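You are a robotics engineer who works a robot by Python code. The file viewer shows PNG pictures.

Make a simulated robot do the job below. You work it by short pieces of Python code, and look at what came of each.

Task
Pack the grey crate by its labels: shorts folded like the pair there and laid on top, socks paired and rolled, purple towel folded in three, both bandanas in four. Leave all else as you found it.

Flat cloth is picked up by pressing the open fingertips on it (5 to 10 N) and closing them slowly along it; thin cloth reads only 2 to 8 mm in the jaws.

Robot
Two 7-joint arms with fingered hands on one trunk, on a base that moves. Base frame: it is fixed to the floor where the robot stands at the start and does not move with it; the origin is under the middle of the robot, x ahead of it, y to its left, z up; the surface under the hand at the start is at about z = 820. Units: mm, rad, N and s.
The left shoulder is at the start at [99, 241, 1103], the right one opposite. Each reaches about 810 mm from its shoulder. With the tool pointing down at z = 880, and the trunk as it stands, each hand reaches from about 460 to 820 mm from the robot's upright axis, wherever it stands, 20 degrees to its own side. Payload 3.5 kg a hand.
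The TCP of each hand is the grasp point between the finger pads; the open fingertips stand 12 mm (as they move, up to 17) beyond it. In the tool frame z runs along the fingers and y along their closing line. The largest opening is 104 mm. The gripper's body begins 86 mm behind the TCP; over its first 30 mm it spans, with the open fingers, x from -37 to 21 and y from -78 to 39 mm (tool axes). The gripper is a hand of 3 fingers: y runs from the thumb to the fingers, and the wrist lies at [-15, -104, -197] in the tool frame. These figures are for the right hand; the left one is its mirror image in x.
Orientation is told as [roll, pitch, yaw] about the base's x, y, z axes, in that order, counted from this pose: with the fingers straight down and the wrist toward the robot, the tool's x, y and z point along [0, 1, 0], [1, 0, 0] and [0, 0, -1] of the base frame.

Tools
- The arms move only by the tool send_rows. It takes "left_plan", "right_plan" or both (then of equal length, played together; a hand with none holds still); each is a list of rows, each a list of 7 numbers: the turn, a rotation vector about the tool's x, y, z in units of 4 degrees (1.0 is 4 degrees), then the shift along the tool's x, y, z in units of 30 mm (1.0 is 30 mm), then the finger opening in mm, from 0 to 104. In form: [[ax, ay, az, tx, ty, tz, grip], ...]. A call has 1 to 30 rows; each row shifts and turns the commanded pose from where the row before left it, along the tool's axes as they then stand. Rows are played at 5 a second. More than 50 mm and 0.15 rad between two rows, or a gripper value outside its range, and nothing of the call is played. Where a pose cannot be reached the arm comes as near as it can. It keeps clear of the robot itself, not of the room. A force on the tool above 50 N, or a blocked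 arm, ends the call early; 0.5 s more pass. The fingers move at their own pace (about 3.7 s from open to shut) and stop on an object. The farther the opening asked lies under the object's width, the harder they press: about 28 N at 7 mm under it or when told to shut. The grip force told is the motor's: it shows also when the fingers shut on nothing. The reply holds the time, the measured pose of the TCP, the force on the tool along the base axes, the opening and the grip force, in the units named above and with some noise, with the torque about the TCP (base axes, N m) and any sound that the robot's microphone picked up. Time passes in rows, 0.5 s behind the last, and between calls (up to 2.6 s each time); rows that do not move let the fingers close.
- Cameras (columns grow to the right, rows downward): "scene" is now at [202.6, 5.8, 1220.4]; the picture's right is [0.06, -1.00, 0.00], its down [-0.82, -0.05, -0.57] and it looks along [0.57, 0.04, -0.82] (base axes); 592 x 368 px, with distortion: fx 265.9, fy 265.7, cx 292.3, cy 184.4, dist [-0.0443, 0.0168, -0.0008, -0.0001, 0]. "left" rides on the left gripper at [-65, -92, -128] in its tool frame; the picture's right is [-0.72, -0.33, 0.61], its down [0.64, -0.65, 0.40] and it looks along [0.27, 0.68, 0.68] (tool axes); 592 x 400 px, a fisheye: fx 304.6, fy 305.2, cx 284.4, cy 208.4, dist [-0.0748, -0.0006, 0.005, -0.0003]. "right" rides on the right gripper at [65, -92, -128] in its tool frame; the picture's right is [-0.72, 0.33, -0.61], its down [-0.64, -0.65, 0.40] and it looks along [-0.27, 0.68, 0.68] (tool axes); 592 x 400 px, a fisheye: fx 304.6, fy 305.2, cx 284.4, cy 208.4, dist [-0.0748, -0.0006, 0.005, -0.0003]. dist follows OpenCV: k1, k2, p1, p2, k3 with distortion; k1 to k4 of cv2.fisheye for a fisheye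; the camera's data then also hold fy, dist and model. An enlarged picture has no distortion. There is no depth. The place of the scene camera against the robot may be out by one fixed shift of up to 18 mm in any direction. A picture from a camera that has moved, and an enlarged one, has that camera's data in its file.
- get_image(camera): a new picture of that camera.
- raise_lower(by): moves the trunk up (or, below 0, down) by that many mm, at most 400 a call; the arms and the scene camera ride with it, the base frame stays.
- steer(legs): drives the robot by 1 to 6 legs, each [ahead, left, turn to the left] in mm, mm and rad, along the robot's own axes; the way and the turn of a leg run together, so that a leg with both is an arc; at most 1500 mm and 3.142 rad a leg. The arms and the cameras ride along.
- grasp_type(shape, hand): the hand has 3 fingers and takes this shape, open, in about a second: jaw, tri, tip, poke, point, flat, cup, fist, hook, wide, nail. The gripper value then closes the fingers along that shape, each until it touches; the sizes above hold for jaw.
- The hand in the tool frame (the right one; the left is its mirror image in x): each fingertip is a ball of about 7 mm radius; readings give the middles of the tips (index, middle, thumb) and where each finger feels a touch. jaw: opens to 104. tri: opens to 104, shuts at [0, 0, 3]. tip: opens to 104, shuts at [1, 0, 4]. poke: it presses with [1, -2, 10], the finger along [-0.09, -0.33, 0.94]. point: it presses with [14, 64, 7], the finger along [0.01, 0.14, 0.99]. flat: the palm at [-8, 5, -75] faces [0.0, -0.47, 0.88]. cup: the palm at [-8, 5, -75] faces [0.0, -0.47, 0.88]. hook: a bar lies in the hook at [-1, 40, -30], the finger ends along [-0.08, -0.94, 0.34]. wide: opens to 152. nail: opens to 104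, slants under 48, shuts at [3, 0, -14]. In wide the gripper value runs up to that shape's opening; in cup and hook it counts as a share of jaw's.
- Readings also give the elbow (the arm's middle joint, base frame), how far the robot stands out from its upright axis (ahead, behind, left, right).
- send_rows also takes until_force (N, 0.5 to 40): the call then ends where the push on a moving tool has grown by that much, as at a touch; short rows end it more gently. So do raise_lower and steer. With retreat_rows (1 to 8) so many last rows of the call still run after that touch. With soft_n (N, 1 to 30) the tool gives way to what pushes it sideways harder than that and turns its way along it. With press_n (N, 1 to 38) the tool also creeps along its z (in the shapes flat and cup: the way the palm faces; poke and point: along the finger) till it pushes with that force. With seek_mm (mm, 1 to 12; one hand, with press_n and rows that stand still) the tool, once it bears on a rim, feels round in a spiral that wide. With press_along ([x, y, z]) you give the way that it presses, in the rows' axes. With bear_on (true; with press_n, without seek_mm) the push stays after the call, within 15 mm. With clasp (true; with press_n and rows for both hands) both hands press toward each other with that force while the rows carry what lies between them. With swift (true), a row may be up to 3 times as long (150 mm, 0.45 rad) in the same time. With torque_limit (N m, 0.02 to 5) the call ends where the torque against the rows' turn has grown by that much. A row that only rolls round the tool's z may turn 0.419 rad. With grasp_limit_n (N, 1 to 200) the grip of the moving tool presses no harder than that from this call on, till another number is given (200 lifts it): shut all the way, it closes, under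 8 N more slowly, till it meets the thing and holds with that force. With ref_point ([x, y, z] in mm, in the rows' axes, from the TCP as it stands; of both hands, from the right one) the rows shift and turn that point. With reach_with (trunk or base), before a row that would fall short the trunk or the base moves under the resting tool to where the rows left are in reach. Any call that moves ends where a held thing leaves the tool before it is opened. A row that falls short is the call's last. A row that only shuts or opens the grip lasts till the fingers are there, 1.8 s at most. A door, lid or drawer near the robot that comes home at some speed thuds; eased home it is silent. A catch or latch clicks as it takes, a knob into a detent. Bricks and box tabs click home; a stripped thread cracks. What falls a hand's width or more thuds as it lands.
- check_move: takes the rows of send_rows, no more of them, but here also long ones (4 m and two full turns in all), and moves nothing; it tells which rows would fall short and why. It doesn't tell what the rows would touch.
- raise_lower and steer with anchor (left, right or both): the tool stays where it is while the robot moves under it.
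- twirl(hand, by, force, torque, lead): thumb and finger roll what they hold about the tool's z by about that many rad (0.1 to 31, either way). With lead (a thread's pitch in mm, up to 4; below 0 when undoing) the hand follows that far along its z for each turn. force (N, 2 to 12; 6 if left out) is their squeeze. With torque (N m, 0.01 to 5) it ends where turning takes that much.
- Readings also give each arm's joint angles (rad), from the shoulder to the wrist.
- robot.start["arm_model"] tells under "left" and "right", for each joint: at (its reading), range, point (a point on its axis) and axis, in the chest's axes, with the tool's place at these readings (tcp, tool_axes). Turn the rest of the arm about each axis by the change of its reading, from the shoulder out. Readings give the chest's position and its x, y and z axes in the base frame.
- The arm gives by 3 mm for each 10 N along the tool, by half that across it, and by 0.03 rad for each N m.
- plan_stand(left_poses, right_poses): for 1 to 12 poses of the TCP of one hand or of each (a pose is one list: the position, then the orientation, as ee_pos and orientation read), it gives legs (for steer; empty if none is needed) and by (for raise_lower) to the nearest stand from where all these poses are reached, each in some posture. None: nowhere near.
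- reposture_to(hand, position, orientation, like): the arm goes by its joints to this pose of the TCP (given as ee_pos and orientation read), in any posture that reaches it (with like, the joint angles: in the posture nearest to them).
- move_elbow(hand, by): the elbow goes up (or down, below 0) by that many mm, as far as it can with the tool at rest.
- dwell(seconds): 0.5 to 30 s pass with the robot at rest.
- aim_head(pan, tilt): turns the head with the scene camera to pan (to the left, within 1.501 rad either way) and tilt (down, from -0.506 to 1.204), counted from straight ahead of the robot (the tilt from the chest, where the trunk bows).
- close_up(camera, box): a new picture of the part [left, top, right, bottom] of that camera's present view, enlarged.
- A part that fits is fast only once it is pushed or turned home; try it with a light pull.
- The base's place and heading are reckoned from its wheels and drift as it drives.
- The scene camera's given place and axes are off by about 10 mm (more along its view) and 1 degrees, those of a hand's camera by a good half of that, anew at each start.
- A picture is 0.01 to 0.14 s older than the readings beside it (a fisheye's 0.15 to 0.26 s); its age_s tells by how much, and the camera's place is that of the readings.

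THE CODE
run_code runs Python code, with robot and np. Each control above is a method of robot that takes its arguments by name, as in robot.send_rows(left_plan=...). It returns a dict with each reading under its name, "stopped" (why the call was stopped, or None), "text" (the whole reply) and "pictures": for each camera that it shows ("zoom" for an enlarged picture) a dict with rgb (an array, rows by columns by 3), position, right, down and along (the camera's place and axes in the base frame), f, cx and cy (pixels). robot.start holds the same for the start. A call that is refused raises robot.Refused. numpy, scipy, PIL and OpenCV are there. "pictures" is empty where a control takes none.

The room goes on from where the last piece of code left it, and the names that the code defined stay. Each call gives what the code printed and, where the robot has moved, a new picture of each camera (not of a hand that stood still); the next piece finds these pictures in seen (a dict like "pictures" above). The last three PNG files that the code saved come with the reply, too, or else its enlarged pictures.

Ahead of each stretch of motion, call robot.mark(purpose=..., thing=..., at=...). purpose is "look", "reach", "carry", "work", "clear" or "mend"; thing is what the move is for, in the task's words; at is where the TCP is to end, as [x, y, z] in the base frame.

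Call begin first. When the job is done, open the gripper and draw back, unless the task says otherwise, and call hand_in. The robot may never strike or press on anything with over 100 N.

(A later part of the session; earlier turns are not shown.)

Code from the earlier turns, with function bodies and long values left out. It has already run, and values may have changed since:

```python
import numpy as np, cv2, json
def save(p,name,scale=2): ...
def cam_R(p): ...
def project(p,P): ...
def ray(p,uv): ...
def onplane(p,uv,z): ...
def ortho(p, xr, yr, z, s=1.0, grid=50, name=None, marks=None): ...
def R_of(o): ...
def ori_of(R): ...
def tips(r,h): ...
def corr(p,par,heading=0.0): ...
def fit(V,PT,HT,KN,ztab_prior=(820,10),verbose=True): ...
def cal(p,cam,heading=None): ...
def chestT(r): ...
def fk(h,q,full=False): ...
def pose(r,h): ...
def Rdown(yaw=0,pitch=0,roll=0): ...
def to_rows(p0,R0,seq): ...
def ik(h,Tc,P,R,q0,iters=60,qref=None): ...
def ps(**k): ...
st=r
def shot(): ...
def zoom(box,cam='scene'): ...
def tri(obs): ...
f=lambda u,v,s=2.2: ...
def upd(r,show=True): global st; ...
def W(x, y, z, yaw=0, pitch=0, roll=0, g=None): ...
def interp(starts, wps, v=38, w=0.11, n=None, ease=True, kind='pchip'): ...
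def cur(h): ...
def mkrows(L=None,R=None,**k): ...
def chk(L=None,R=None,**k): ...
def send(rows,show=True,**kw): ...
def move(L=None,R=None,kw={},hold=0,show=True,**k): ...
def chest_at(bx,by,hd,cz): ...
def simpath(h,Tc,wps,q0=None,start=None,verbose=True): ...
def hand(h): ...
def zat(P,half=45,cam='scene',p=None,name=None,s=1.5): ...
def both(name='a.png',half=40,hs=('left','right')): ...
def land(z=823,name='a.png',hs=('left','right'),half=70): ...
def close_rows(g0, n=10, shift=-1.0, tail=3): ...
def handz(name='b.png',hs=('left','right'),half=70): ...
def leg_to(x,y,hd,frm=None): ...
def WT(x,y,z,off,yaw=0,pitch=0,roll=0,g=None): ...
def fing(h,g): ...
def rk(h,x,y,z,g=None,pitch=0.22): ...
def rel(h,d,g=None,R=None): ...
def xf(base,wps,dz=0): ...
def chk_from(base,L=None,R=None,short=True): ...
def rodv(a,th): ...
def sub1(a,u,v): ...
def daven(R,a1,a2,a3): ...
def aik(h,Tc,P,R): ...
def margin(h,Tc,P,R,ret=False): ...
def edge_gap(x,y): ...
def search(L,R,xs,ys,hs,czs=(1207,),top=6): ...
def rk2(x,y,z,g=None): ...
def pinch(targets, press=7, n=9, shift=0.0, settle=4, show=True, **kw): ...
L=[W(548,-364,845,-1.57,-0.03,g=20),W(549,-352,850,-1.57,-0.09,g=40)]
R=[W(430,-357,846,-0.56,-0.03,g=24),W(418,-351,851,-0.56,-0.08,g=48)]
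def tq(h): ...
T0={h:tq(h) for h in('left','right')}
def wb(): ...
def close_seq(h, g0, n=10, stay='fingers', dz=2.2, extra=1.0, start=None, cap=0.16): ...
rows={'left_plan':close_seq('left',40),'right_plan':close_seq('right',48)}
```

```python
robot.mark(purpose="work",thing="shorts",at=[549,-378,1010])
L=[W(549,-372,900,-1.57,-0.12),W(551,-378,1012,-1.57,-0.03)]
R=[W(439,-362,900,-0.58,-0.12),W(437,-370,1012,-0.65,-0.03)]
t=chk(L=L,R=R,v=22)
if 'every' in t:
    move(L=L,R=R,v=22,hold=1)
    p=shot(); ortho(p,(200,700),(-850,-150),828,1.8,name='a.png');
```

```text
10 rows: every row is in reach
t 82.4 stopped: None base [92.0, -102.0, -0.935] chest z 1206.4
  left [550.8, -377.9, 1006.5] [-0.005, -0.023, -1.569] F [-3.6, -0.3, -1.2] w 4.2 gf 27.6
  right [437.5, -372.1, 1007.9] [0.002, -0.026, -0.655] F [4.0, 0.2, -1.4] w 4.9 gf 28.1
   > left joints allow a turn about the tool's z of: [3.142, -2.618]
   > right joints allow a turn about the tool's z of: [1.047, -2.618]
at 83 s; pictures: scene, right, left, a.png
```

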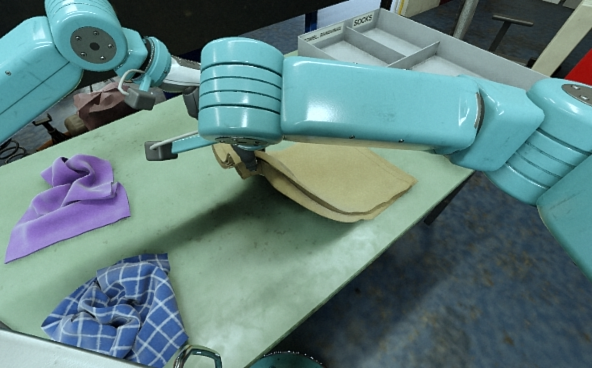

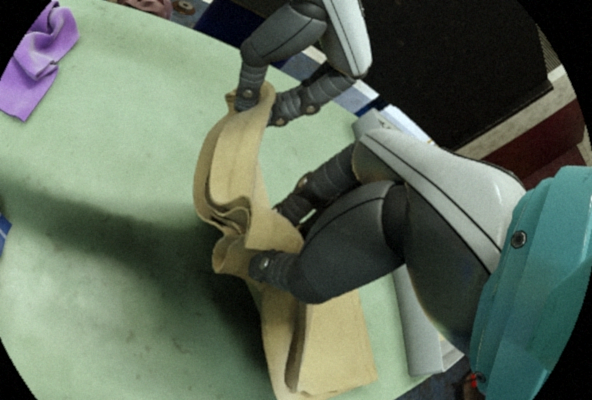

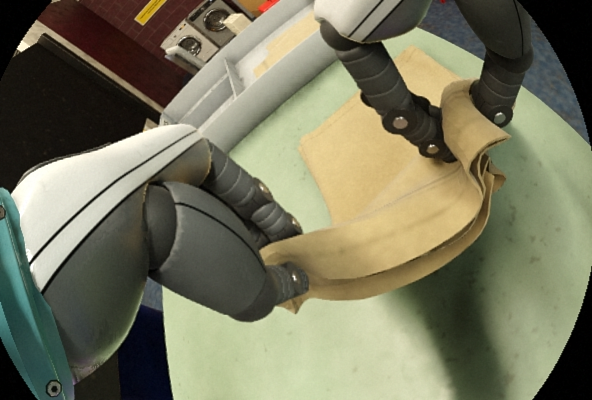

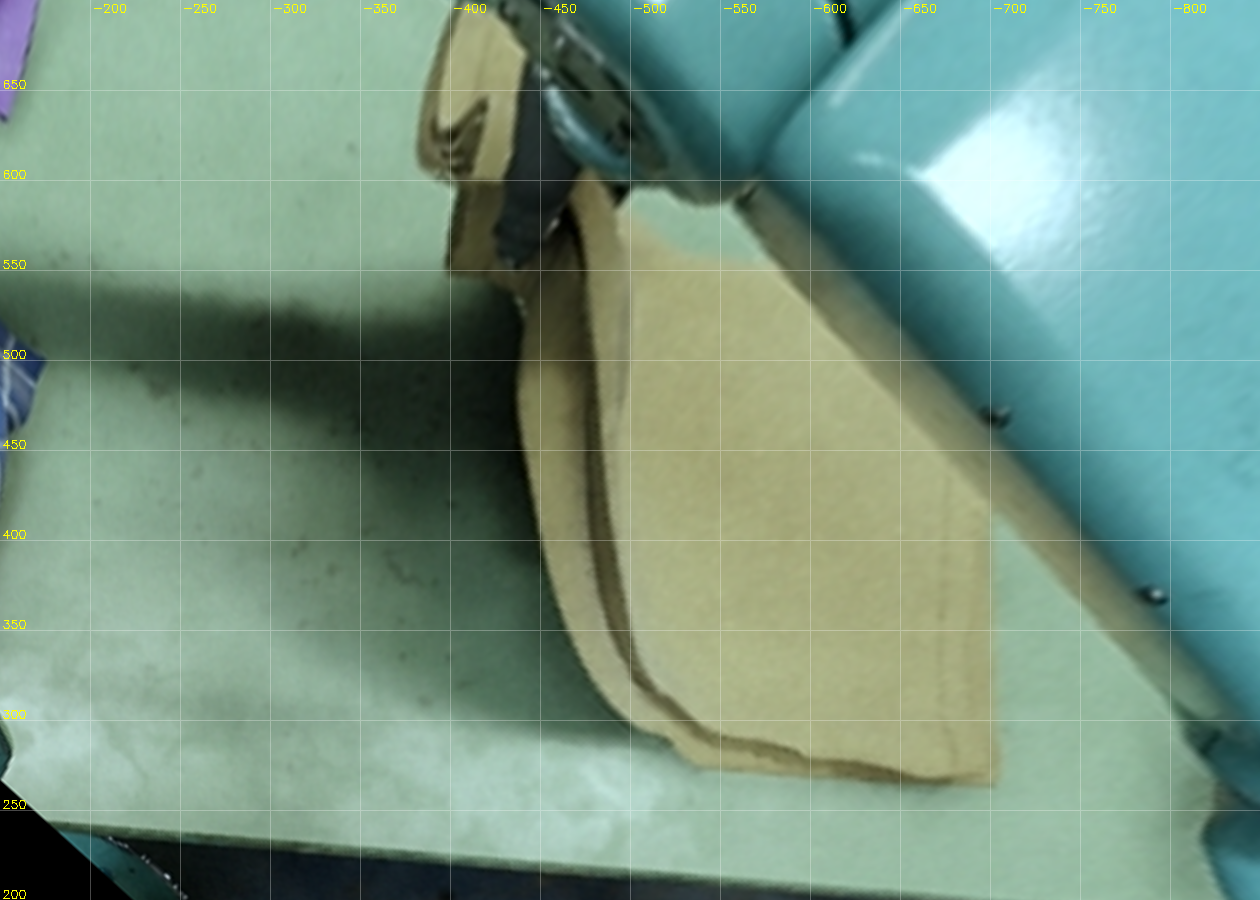

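```python
move(L=[W(550,-370,1030,-1.57,0)],R=[W(441,-364,1032,-0.68,0)],v=15)
p=shot(); 
bx,by,bh=st['robot x, y, heading']
upd(robot.steer(legs=[leg_to(bx,by-115,bh)]))
p=shot(); ortho(p,(200,700),(-850,-150),828,1.8,name='a.png');
a=ortho(hand('left'),(200,700),(-850,-350),828,1.4,name='b.png'); b=ortho(hand('right'),(200,700),(-850,-350),828,1.4,name='b.png'); save(np.hstack([a,b]),'b.png',1)
```

```text
t 83.5 stopped: None base [92.0, -102.0, -0.935] chest z 1206.5
  left [551.6, -370.0, 1030.1] [-0.002, -0.003, -1.569] F [-1.7, 0.2, -1.2] w 4.2 gf 28.2
  right [440.5, -364.2, 1031.2] [-0.002, 0.004, -0.676] F [2.0, -0.6, -1.7] w 4.9 gf 28.1
   > left joints allow a turn about the tool's z of: [3.142, -2.618]
   > right joints allow a turn about the tool's z of: [0.873, -2.443]
t 85.3 stopped: None base [86.4, -221.6, -0.941] chest z 1206.5
  left [548.5, -486.7, 1029.4] [-0.002, -0.002, -1.569] F [-1.4, 0.1, -0.4] w 4.2 gf 28.3
  right [438.1, -480.7, 1030.9] [0.0, 0.004, -0.677] F [0.6, 0.0, -0.7] w 4.9 gf 27.8
at 86 s; pictures: scene, right, left, a.png, b.png
```

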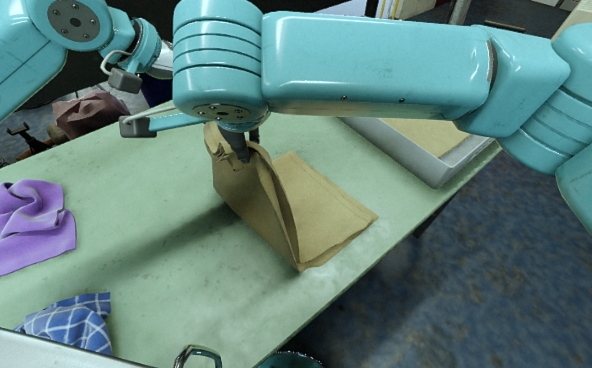

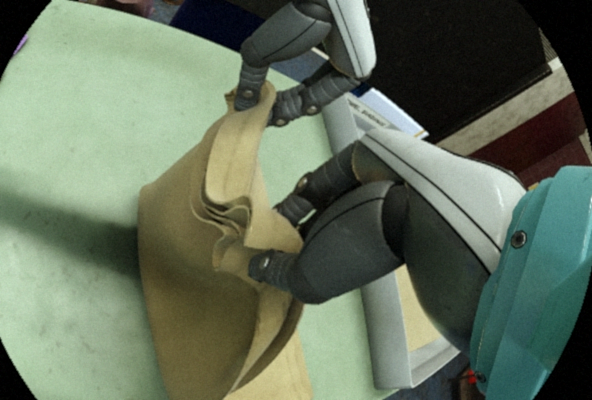

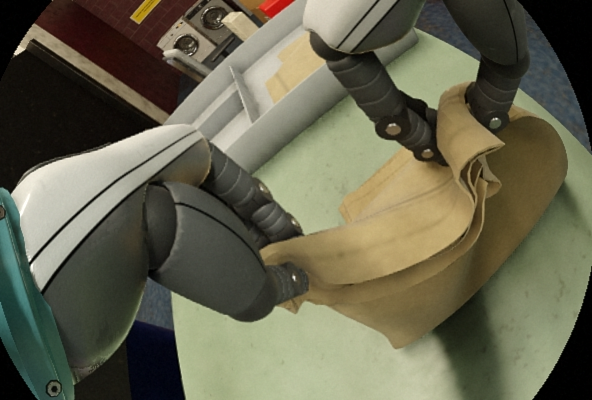

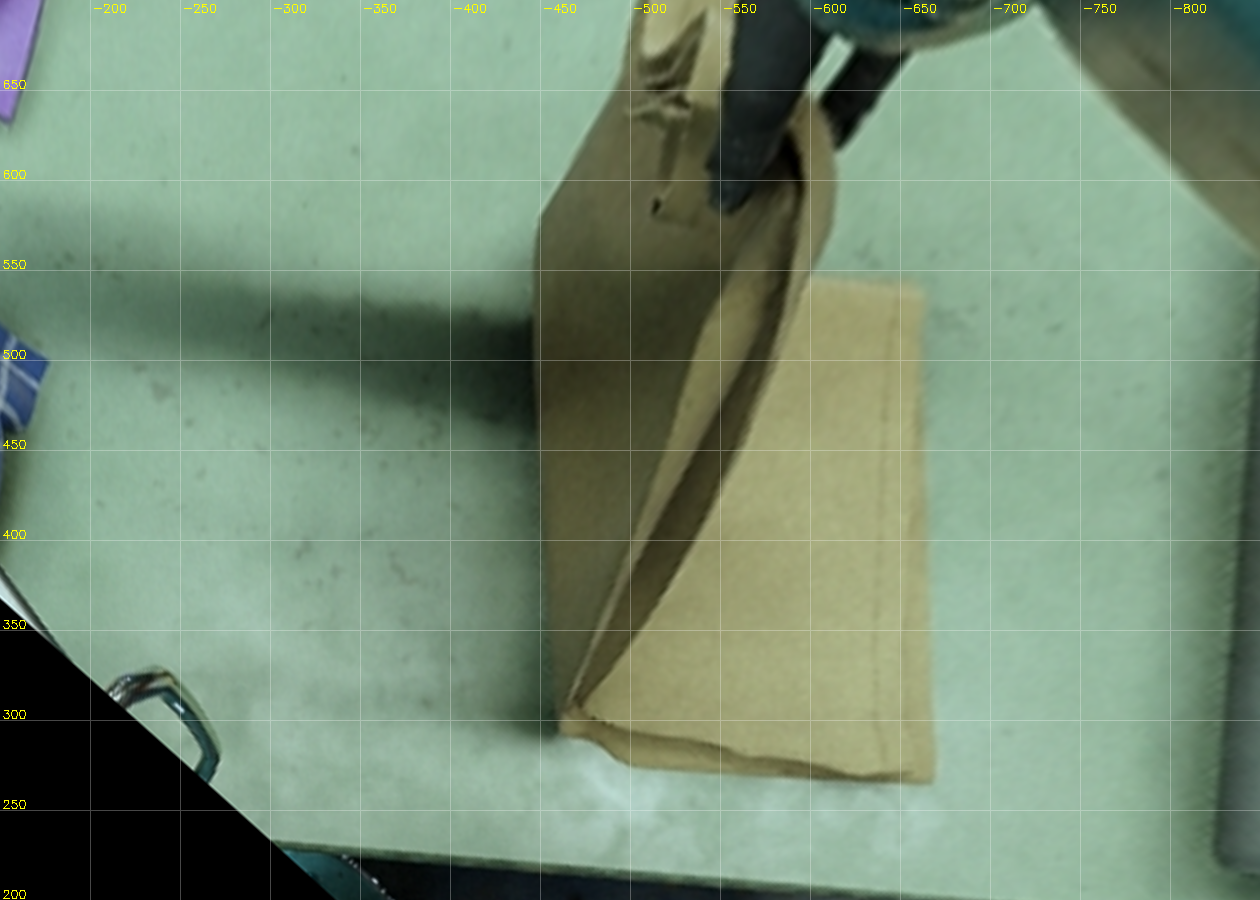

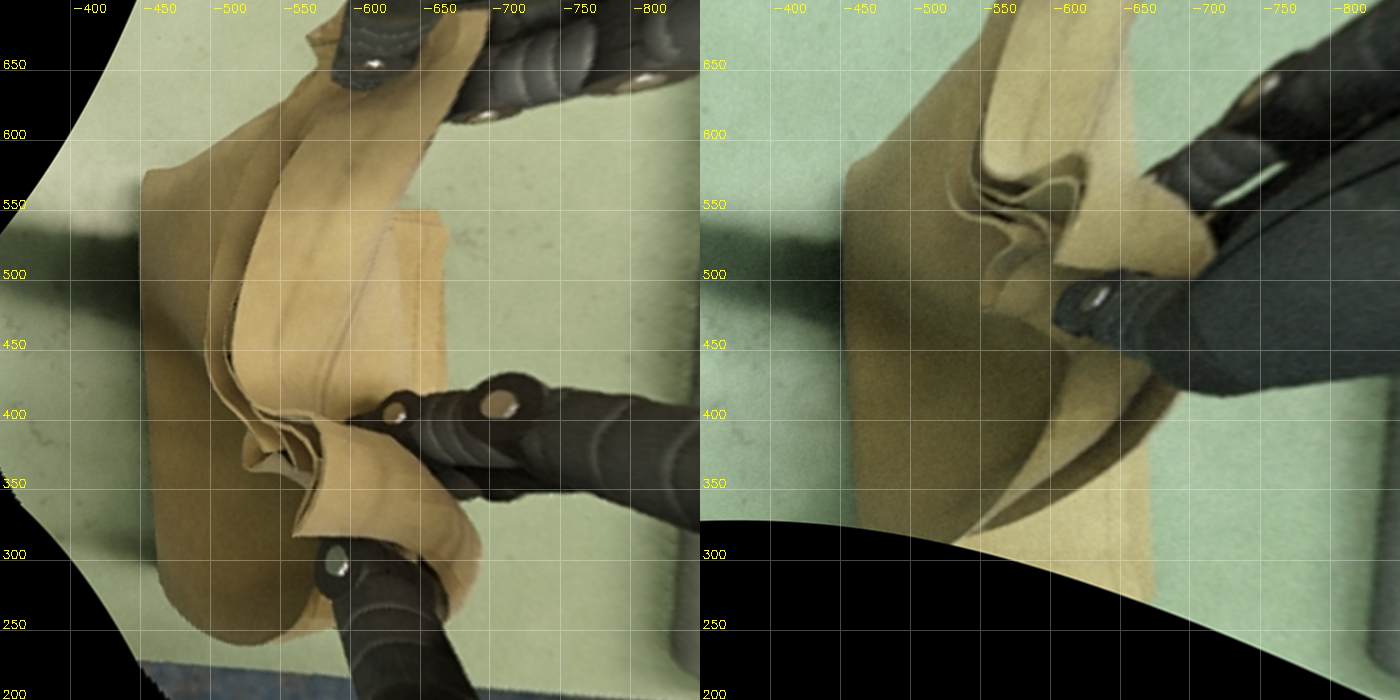

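```python
robot.mark(purpose="work",thing="shorts",at=[550,-668,856])
L=[W(550,-545,1003,-1.57,0.1),W(550,-612,935,-1.57,0.18),W(550,-668,856,-1.57,0.2)]
R=[W(441,-543,1003,-0.72,0.1,0.08),W(441,-612,935,-0.76,0.15,0.14),W(441,-670,856,-0.8,0.15,0.16)]
print(R[-1][1][:,2],L[-1][1][:,2])
t=chk(L=L,R=R,v=22)
```

```text
[ 0.012  0.217 -0.976] [-0.     0.199 -0.98 ]
13 rows: every row is in reach
at 86 s; pictures: scene
```

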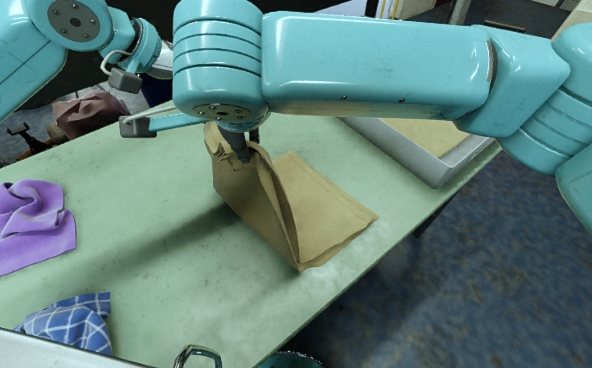

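```python
move(L=L,R=R,v=22,hold=1)
p=shot(); ortho(p,(200,700),(-850,-350),832,2.2,name='a.png');
both('b.png',half=60)
```

```text
t 89.5 stopped: None base [86.4, -222.1, -0.941] chest z 1205.6
  left [549.3, -668.3, 857.1] [0.004, 0.197, -1.569] F [-1.3, 0.0, 0.6] w 3.8 gf 28.3
  right [441.0, -669.0, 856.5] [0.161, 0.145, -0.798] F [1.8, 0.4, 0.8] w 4.5 gf 27.9
   > left joints allow a turn about the tool's z of: [0.349, -1.396]
   > right joints allow a turn about the tool's z of: [0.873, -1.222]
at 91 s; pictures: scene, right, left, a.png, b.png
```

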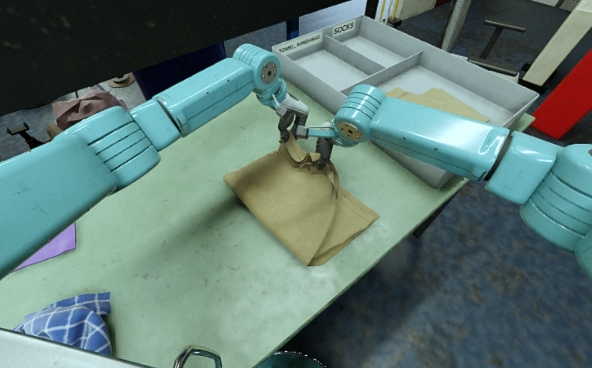

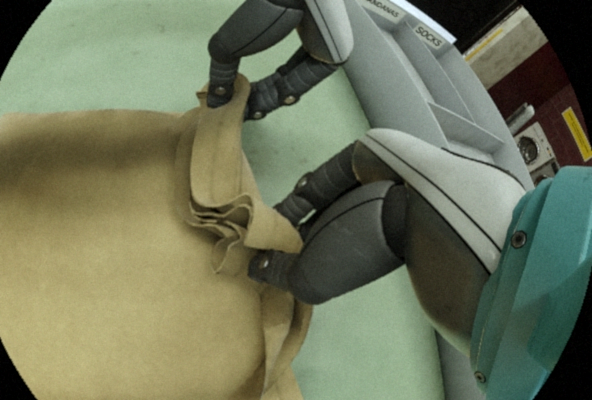

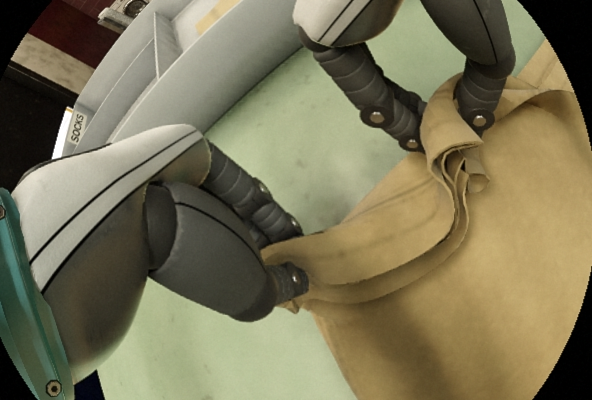

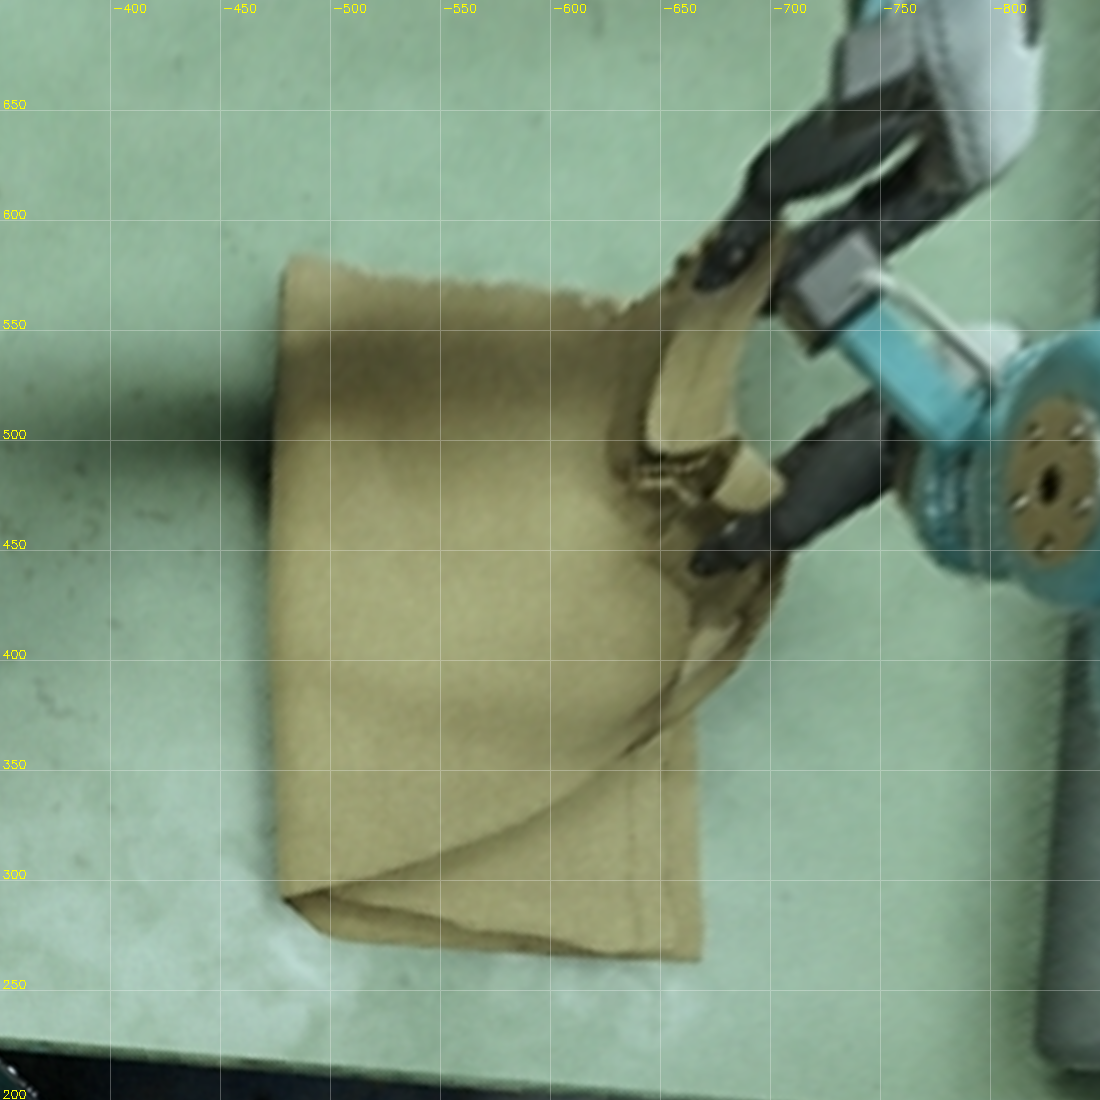

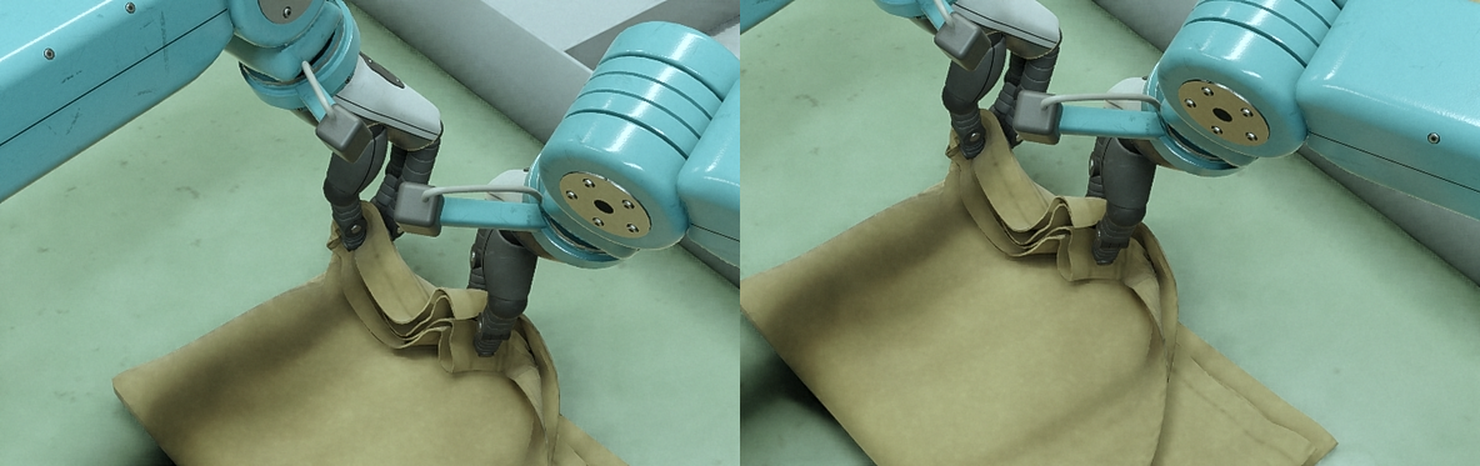

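```python
robot.mark(purpose="clear",thing="shorts",at=[545,-660,890])
L=[W(549,-682,856,-1.57,0.15,g=26),W(545,-680,880,-1.57,0.0,g=50),W(540,-650,900,-1.57,-0.2,g=60)]
R=[W(444,-682,856,-0.8,0.1,0.1,g=26),W(438,-680,880,-0.85,0.0,g=50),W(425,-645,900,-0.95,-0.2,g=60)]
t=chk(L=L,R=R,n=11)
move(L=L,R=R,n=11,hold=1,ease=False)
p=shot(); ortho(p,(200,700),(-850,-350),832,2.2,name='a.png');
both('b.png',half=60); handz('c.png',half=120)
```

```text
11 rows: every row is in reach
t 93.4 stopped: None base [86.4, -222.1, -0.941] chest z 1206.4
  left [540.6, -649.3, 899.5] [-0.005, -0.194, -1.569] F [0.5, -0.7, -0.3] w 58.4 gf 0.0
  right [425.0, -645.3, 899.8] [-0.003, -0.197, -0.95] F [-0.4, 0.7, -0.7] w 60.2 gf 0.1
   > left joints allow a turn about the tool's z of: [1.222, -2.443]
   > right joints allow a turn about the tool's z of: [0.873, -1.222]
at 93 s; pictures: scene, right, left, a.png, b.png, c.png
```

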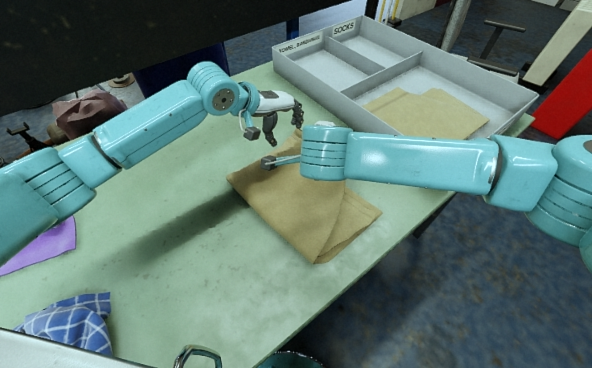

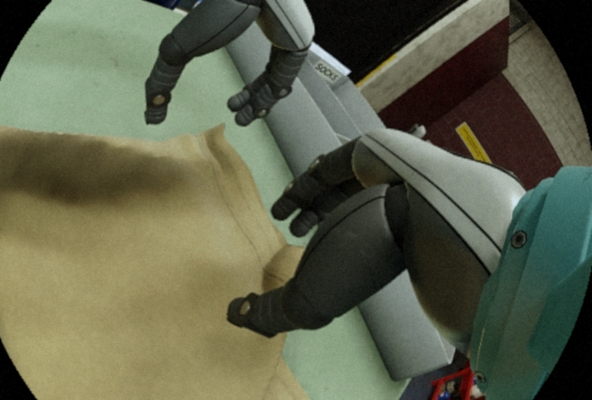

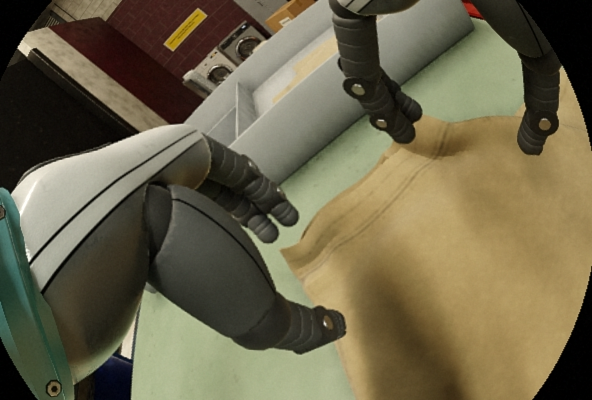

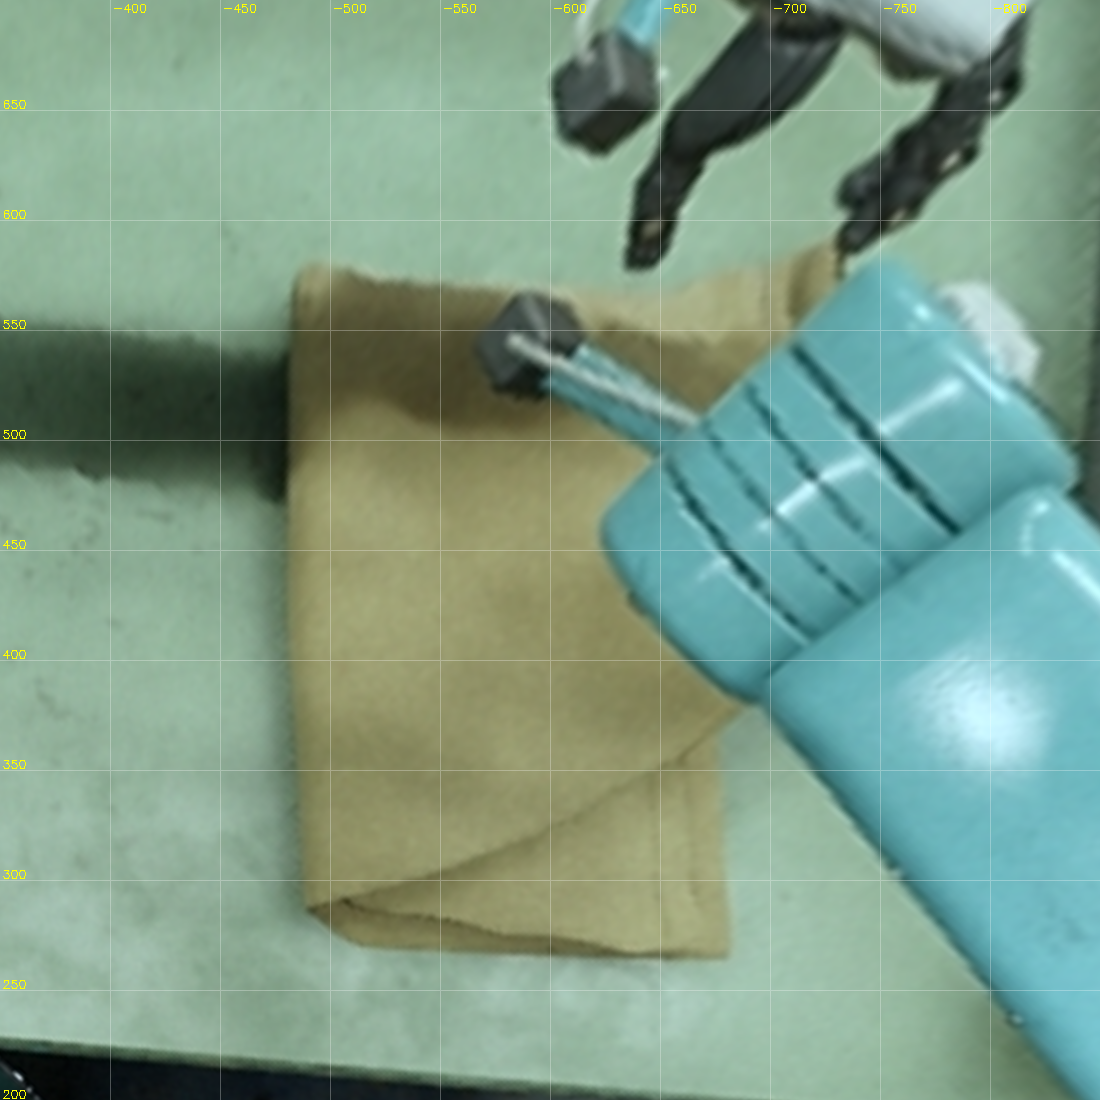

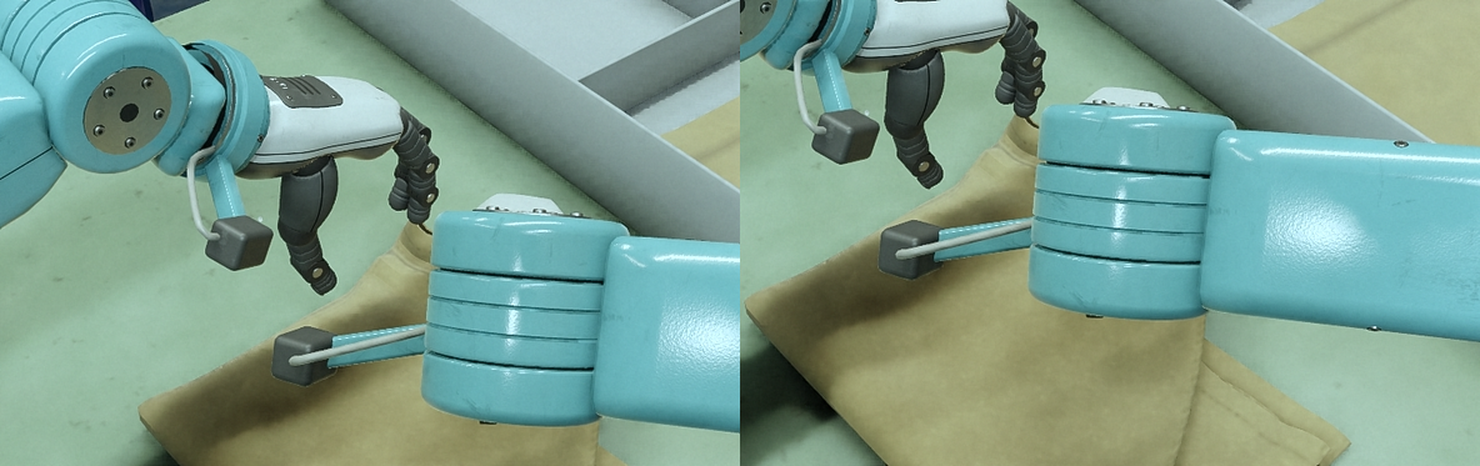

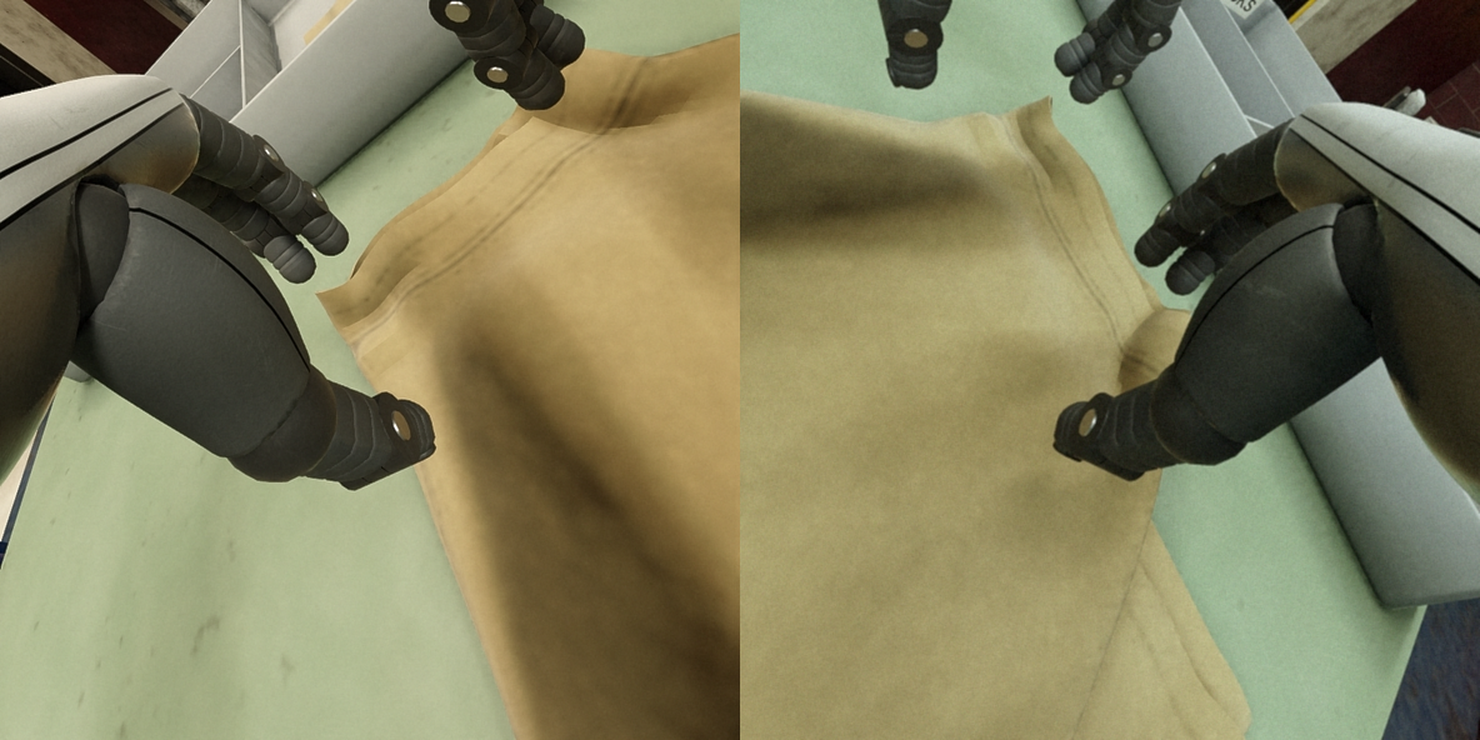

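```python
L=[W(538,-560,905,-1.57,-0.15,g=56),W(536,-503,880,-1.57,-0.13,g=56),W(536,-503,868,-1.57,-0.13,g=56)]
R=[W(365,-560,905,-1.3,-0.15,g=56),W(338,-506,880,-1.5,-0.13,g=56),W(337,-505,868,-1.52,-0.13,g=56)]
chk(L=L,R=R)
L2=L+[W(536,-525,838,-1.57,-0.33),W(536,-560,950,-1.57,-0.3),W(536,-600,1070,-1.57,-0.3)]
R2=R+[W(337,-527,838,-1.52,-0.33),W(337,-562,950,-1.52,-0.3),W(337,-602,1070,-1.52,-0.3)]
chk(L=L2,R=R2)
for ph0 in (0,-0.3):
    Lc=[W(550,-950,1170,-0.07,ph0),W(545,-950,1080,-0.07,ph0),W(420,-945,960,-0.07,-0.15),W(315,-940,860,-0.07,-0.15)]
    Rc_=[W(535,-1150,1170,-0.07,ph0),W(530,-1150,1080,-0.07,ph0),W(405,-1145,960,-0.07,-0.15),W(300,-1140,860,-0.07,-0.15)]
    print(ph0,search(Lc,Rc_,xs=range(-200,20,20),ys=[-1020],hs=[-0.07],czs=(1207,1257,1307,1357,1407)))
```

```text
7 rows: every row is in reach
15 rows: every row is in reach
0 [(0.77, -40, -1020, -0.07, 1407), (0.72, -60, -1020, -0.07, 1407), (0.7, -20, -1020, -0.07, 1407), (0.68, -60, -1020, -0.07, 1357), (0.68, -80, -1020, -0.07, 1357), (0.64, 0, -1020, -0.07, 1407)]
-0.3 [(0.81, -60, -1020, -0.07, 1407), (0.77, -40, -1020, -0.07, 1407), (0.76, -80, -1020, -0.07, 1407), (0.75, -100, -1020, -0.07, 1357), (0.73, -80, -1020, -0.07, 1357), (0.71, -100, -1020, -0.07, 1407)]
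at 93 s; pictures: scene
```

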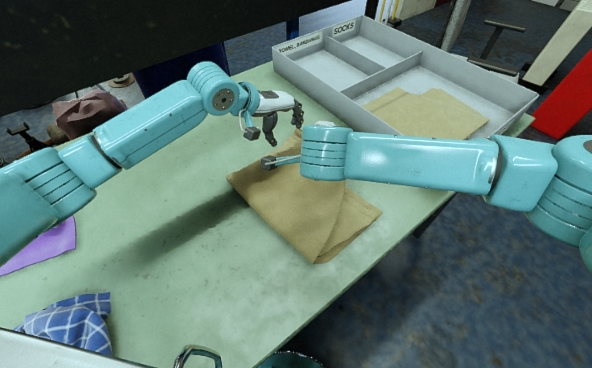

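```python
robot.mark(purpose="reach",thing="shorts",at=[536,-503,840])
move(L=L,R=R,hold=1)
p=shot(); ortho(p,(200,700),(-850,-350),832,2.2,name='a.png');
land(z=828,name='b.png',half=80); handz('c.png',half=120)
```

```text
t 95.4 stopped: None base [86.4, -222.1, -0.941] chest z 1207.0
  left [536.2, -503.8, 867.4] [0.002, -0.136, -1.571] F [0.3, -0.4, 0.2] w 56.3 gf 0.0
  right [337.1, -505.9, 868.4] [-0.002, -0.133, -1.515] F [-0.7, 0.1, 0.5] w 56.3 gf 0.1
   > left joints allow a turn about the tool's z of: [3.316, -1.571]
   > right joints allow a turn about the tool's z of: [0.524, -2.269]
at 95 s; pictures: scene, right, left, a.png, b.png, c.png
```

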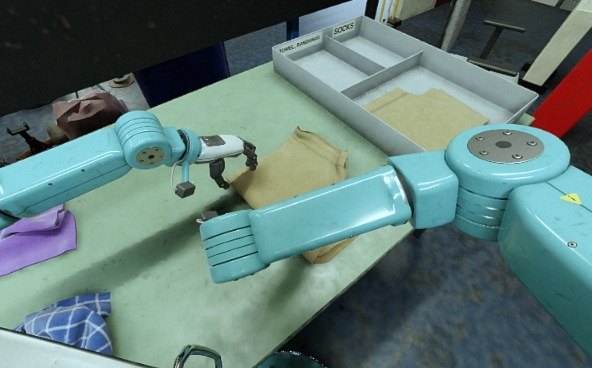

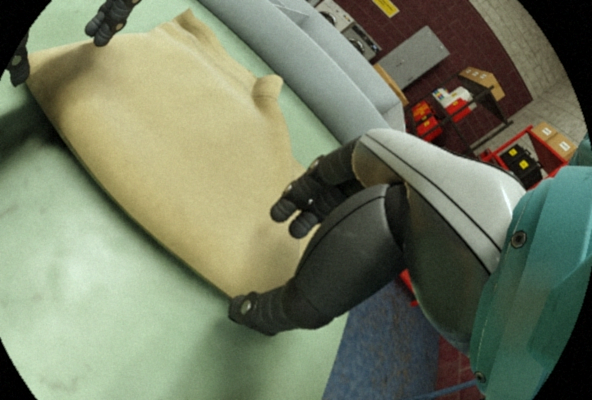

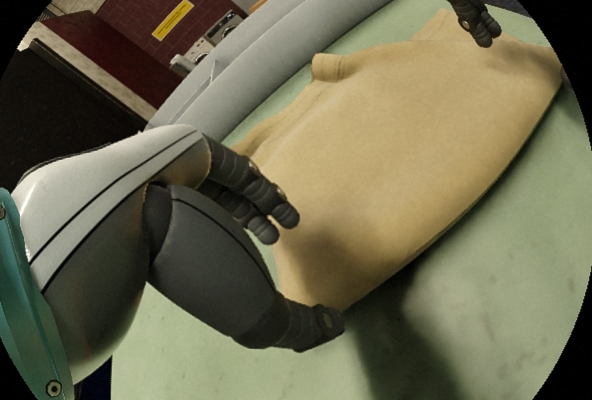

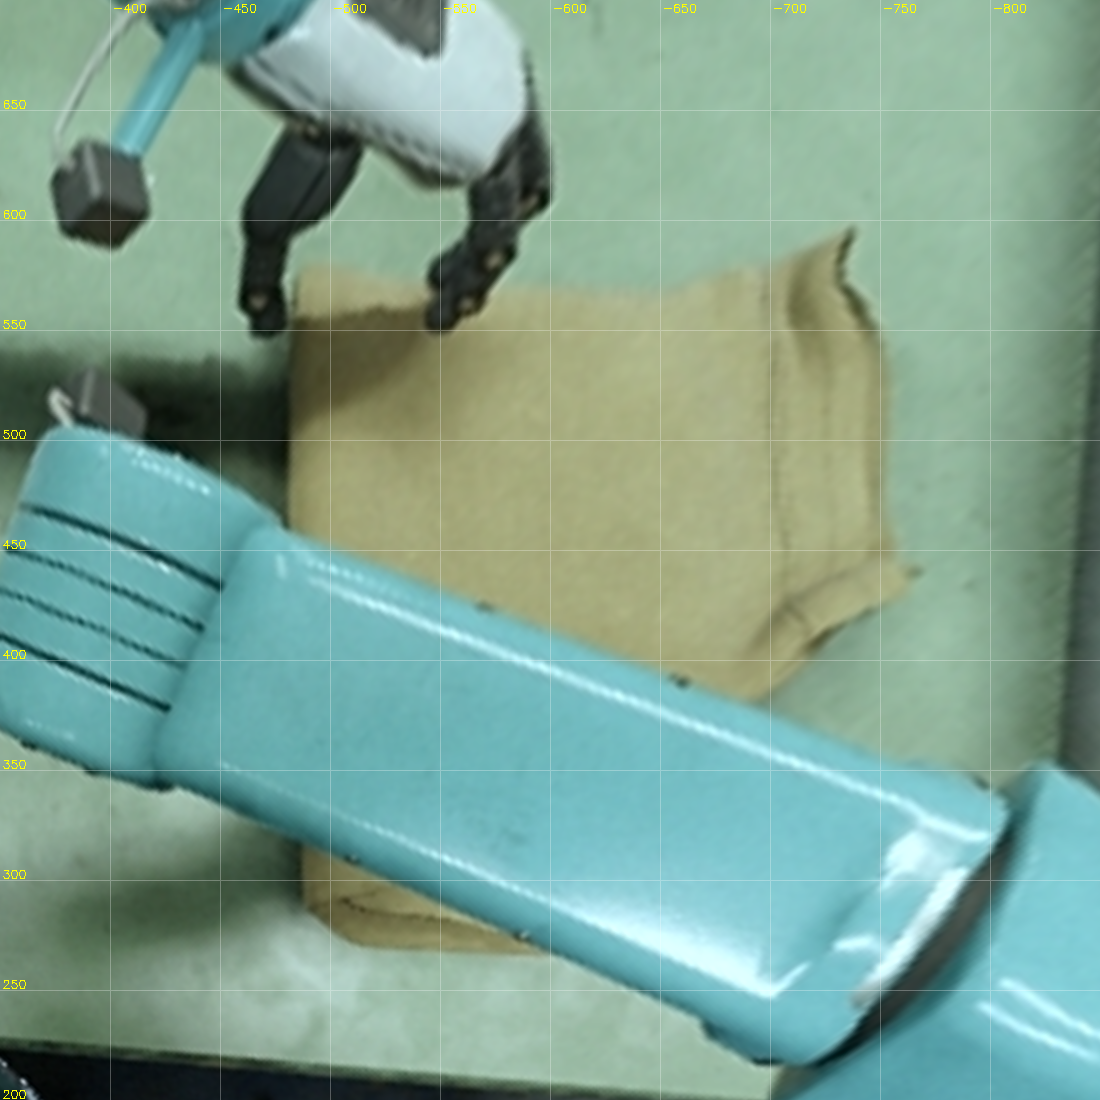

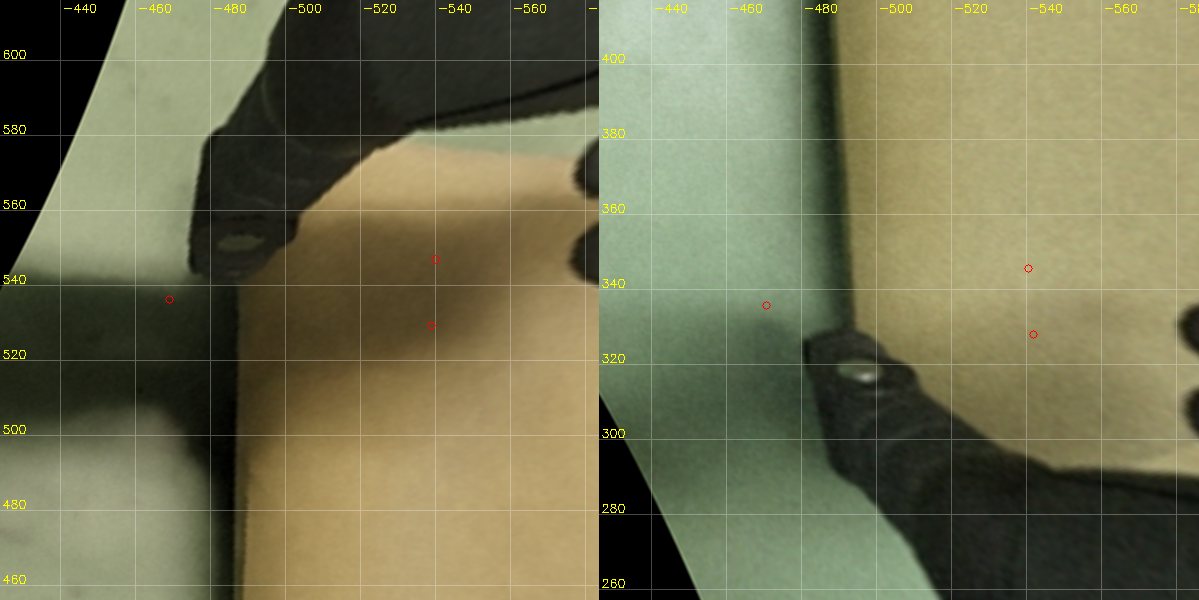

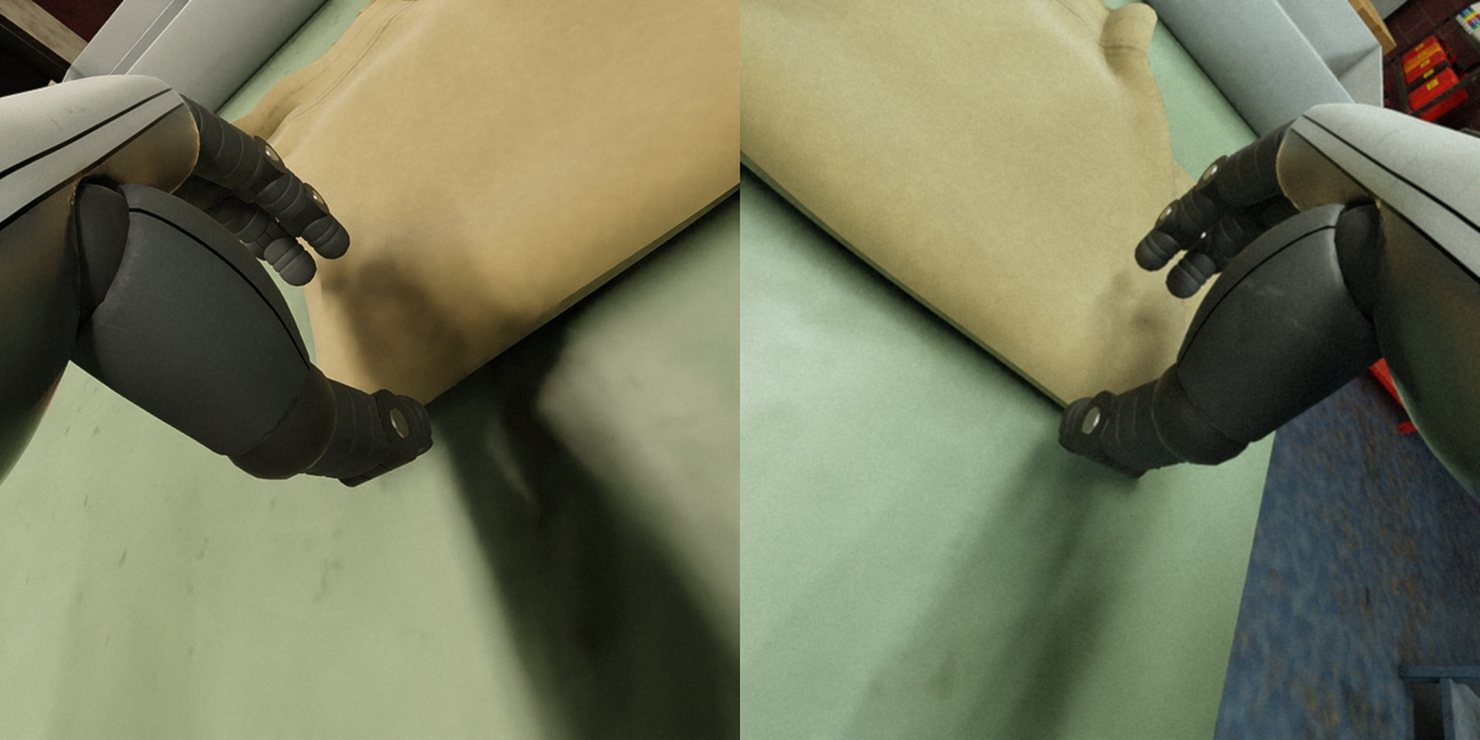

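```python
T0={h:tq(h) for h in('left','right')}
rows,_=mkrows(L=[W(536,-505,841,-1.57,-0.135,g=56)],R=[W(336,-511,841,-1.53,-0.135,g=56)],v=9,ease=False)
for k in rows: rows[k]+=[[0,0,0,0,0,0,rows[k][-1][6]]]*4
r=send(rows,press_n=8)
def share(hs=('left','right')):
    for h in hs:
        t,F=tq(h); print(h,'Fz %.1f'%(F-T0[h][1])[2],'cop y %.0f'%(1000*(t-T0[h][0])[0]/(F-T0[h][1])[2]),'tips z',tips(st,h)[:,2])
share(); handz('c.png',half=100)
```

```text
t 97.6 stopped: None base [86.4, -222.1, -0.941] chest z 1207.1
  left [535.9, -506.0, 835.9] [0.0, -0.129, -1.571] F [-0.4, 1.2, 7.5] w 56.0 gf 0.1
  right [336.5, -511.0, 836.3] [0.009, -0.127, -1.536] F [-0.6, 1.0, 8.7] w 56.3 gf 0.1
   > left_touch: [-, -, [-3.8, -39.9, 11.6]]
   > right_touch: [-, -, [3.4, -40.2, 12.2]]
   > left joints allow a turn about the tool's z of: [3.142, -1.571]
   > right joints allow a turn about the tool's z of: [0.524, -6.283]
left Fz -7.4 cop y -19 tips z [836.82  836.263 828.742]
right Fz -8.3 cop y -23 tips z [836.773 837.775 829.253]
at 98 s; pictures: scene, right, left, c.png
```

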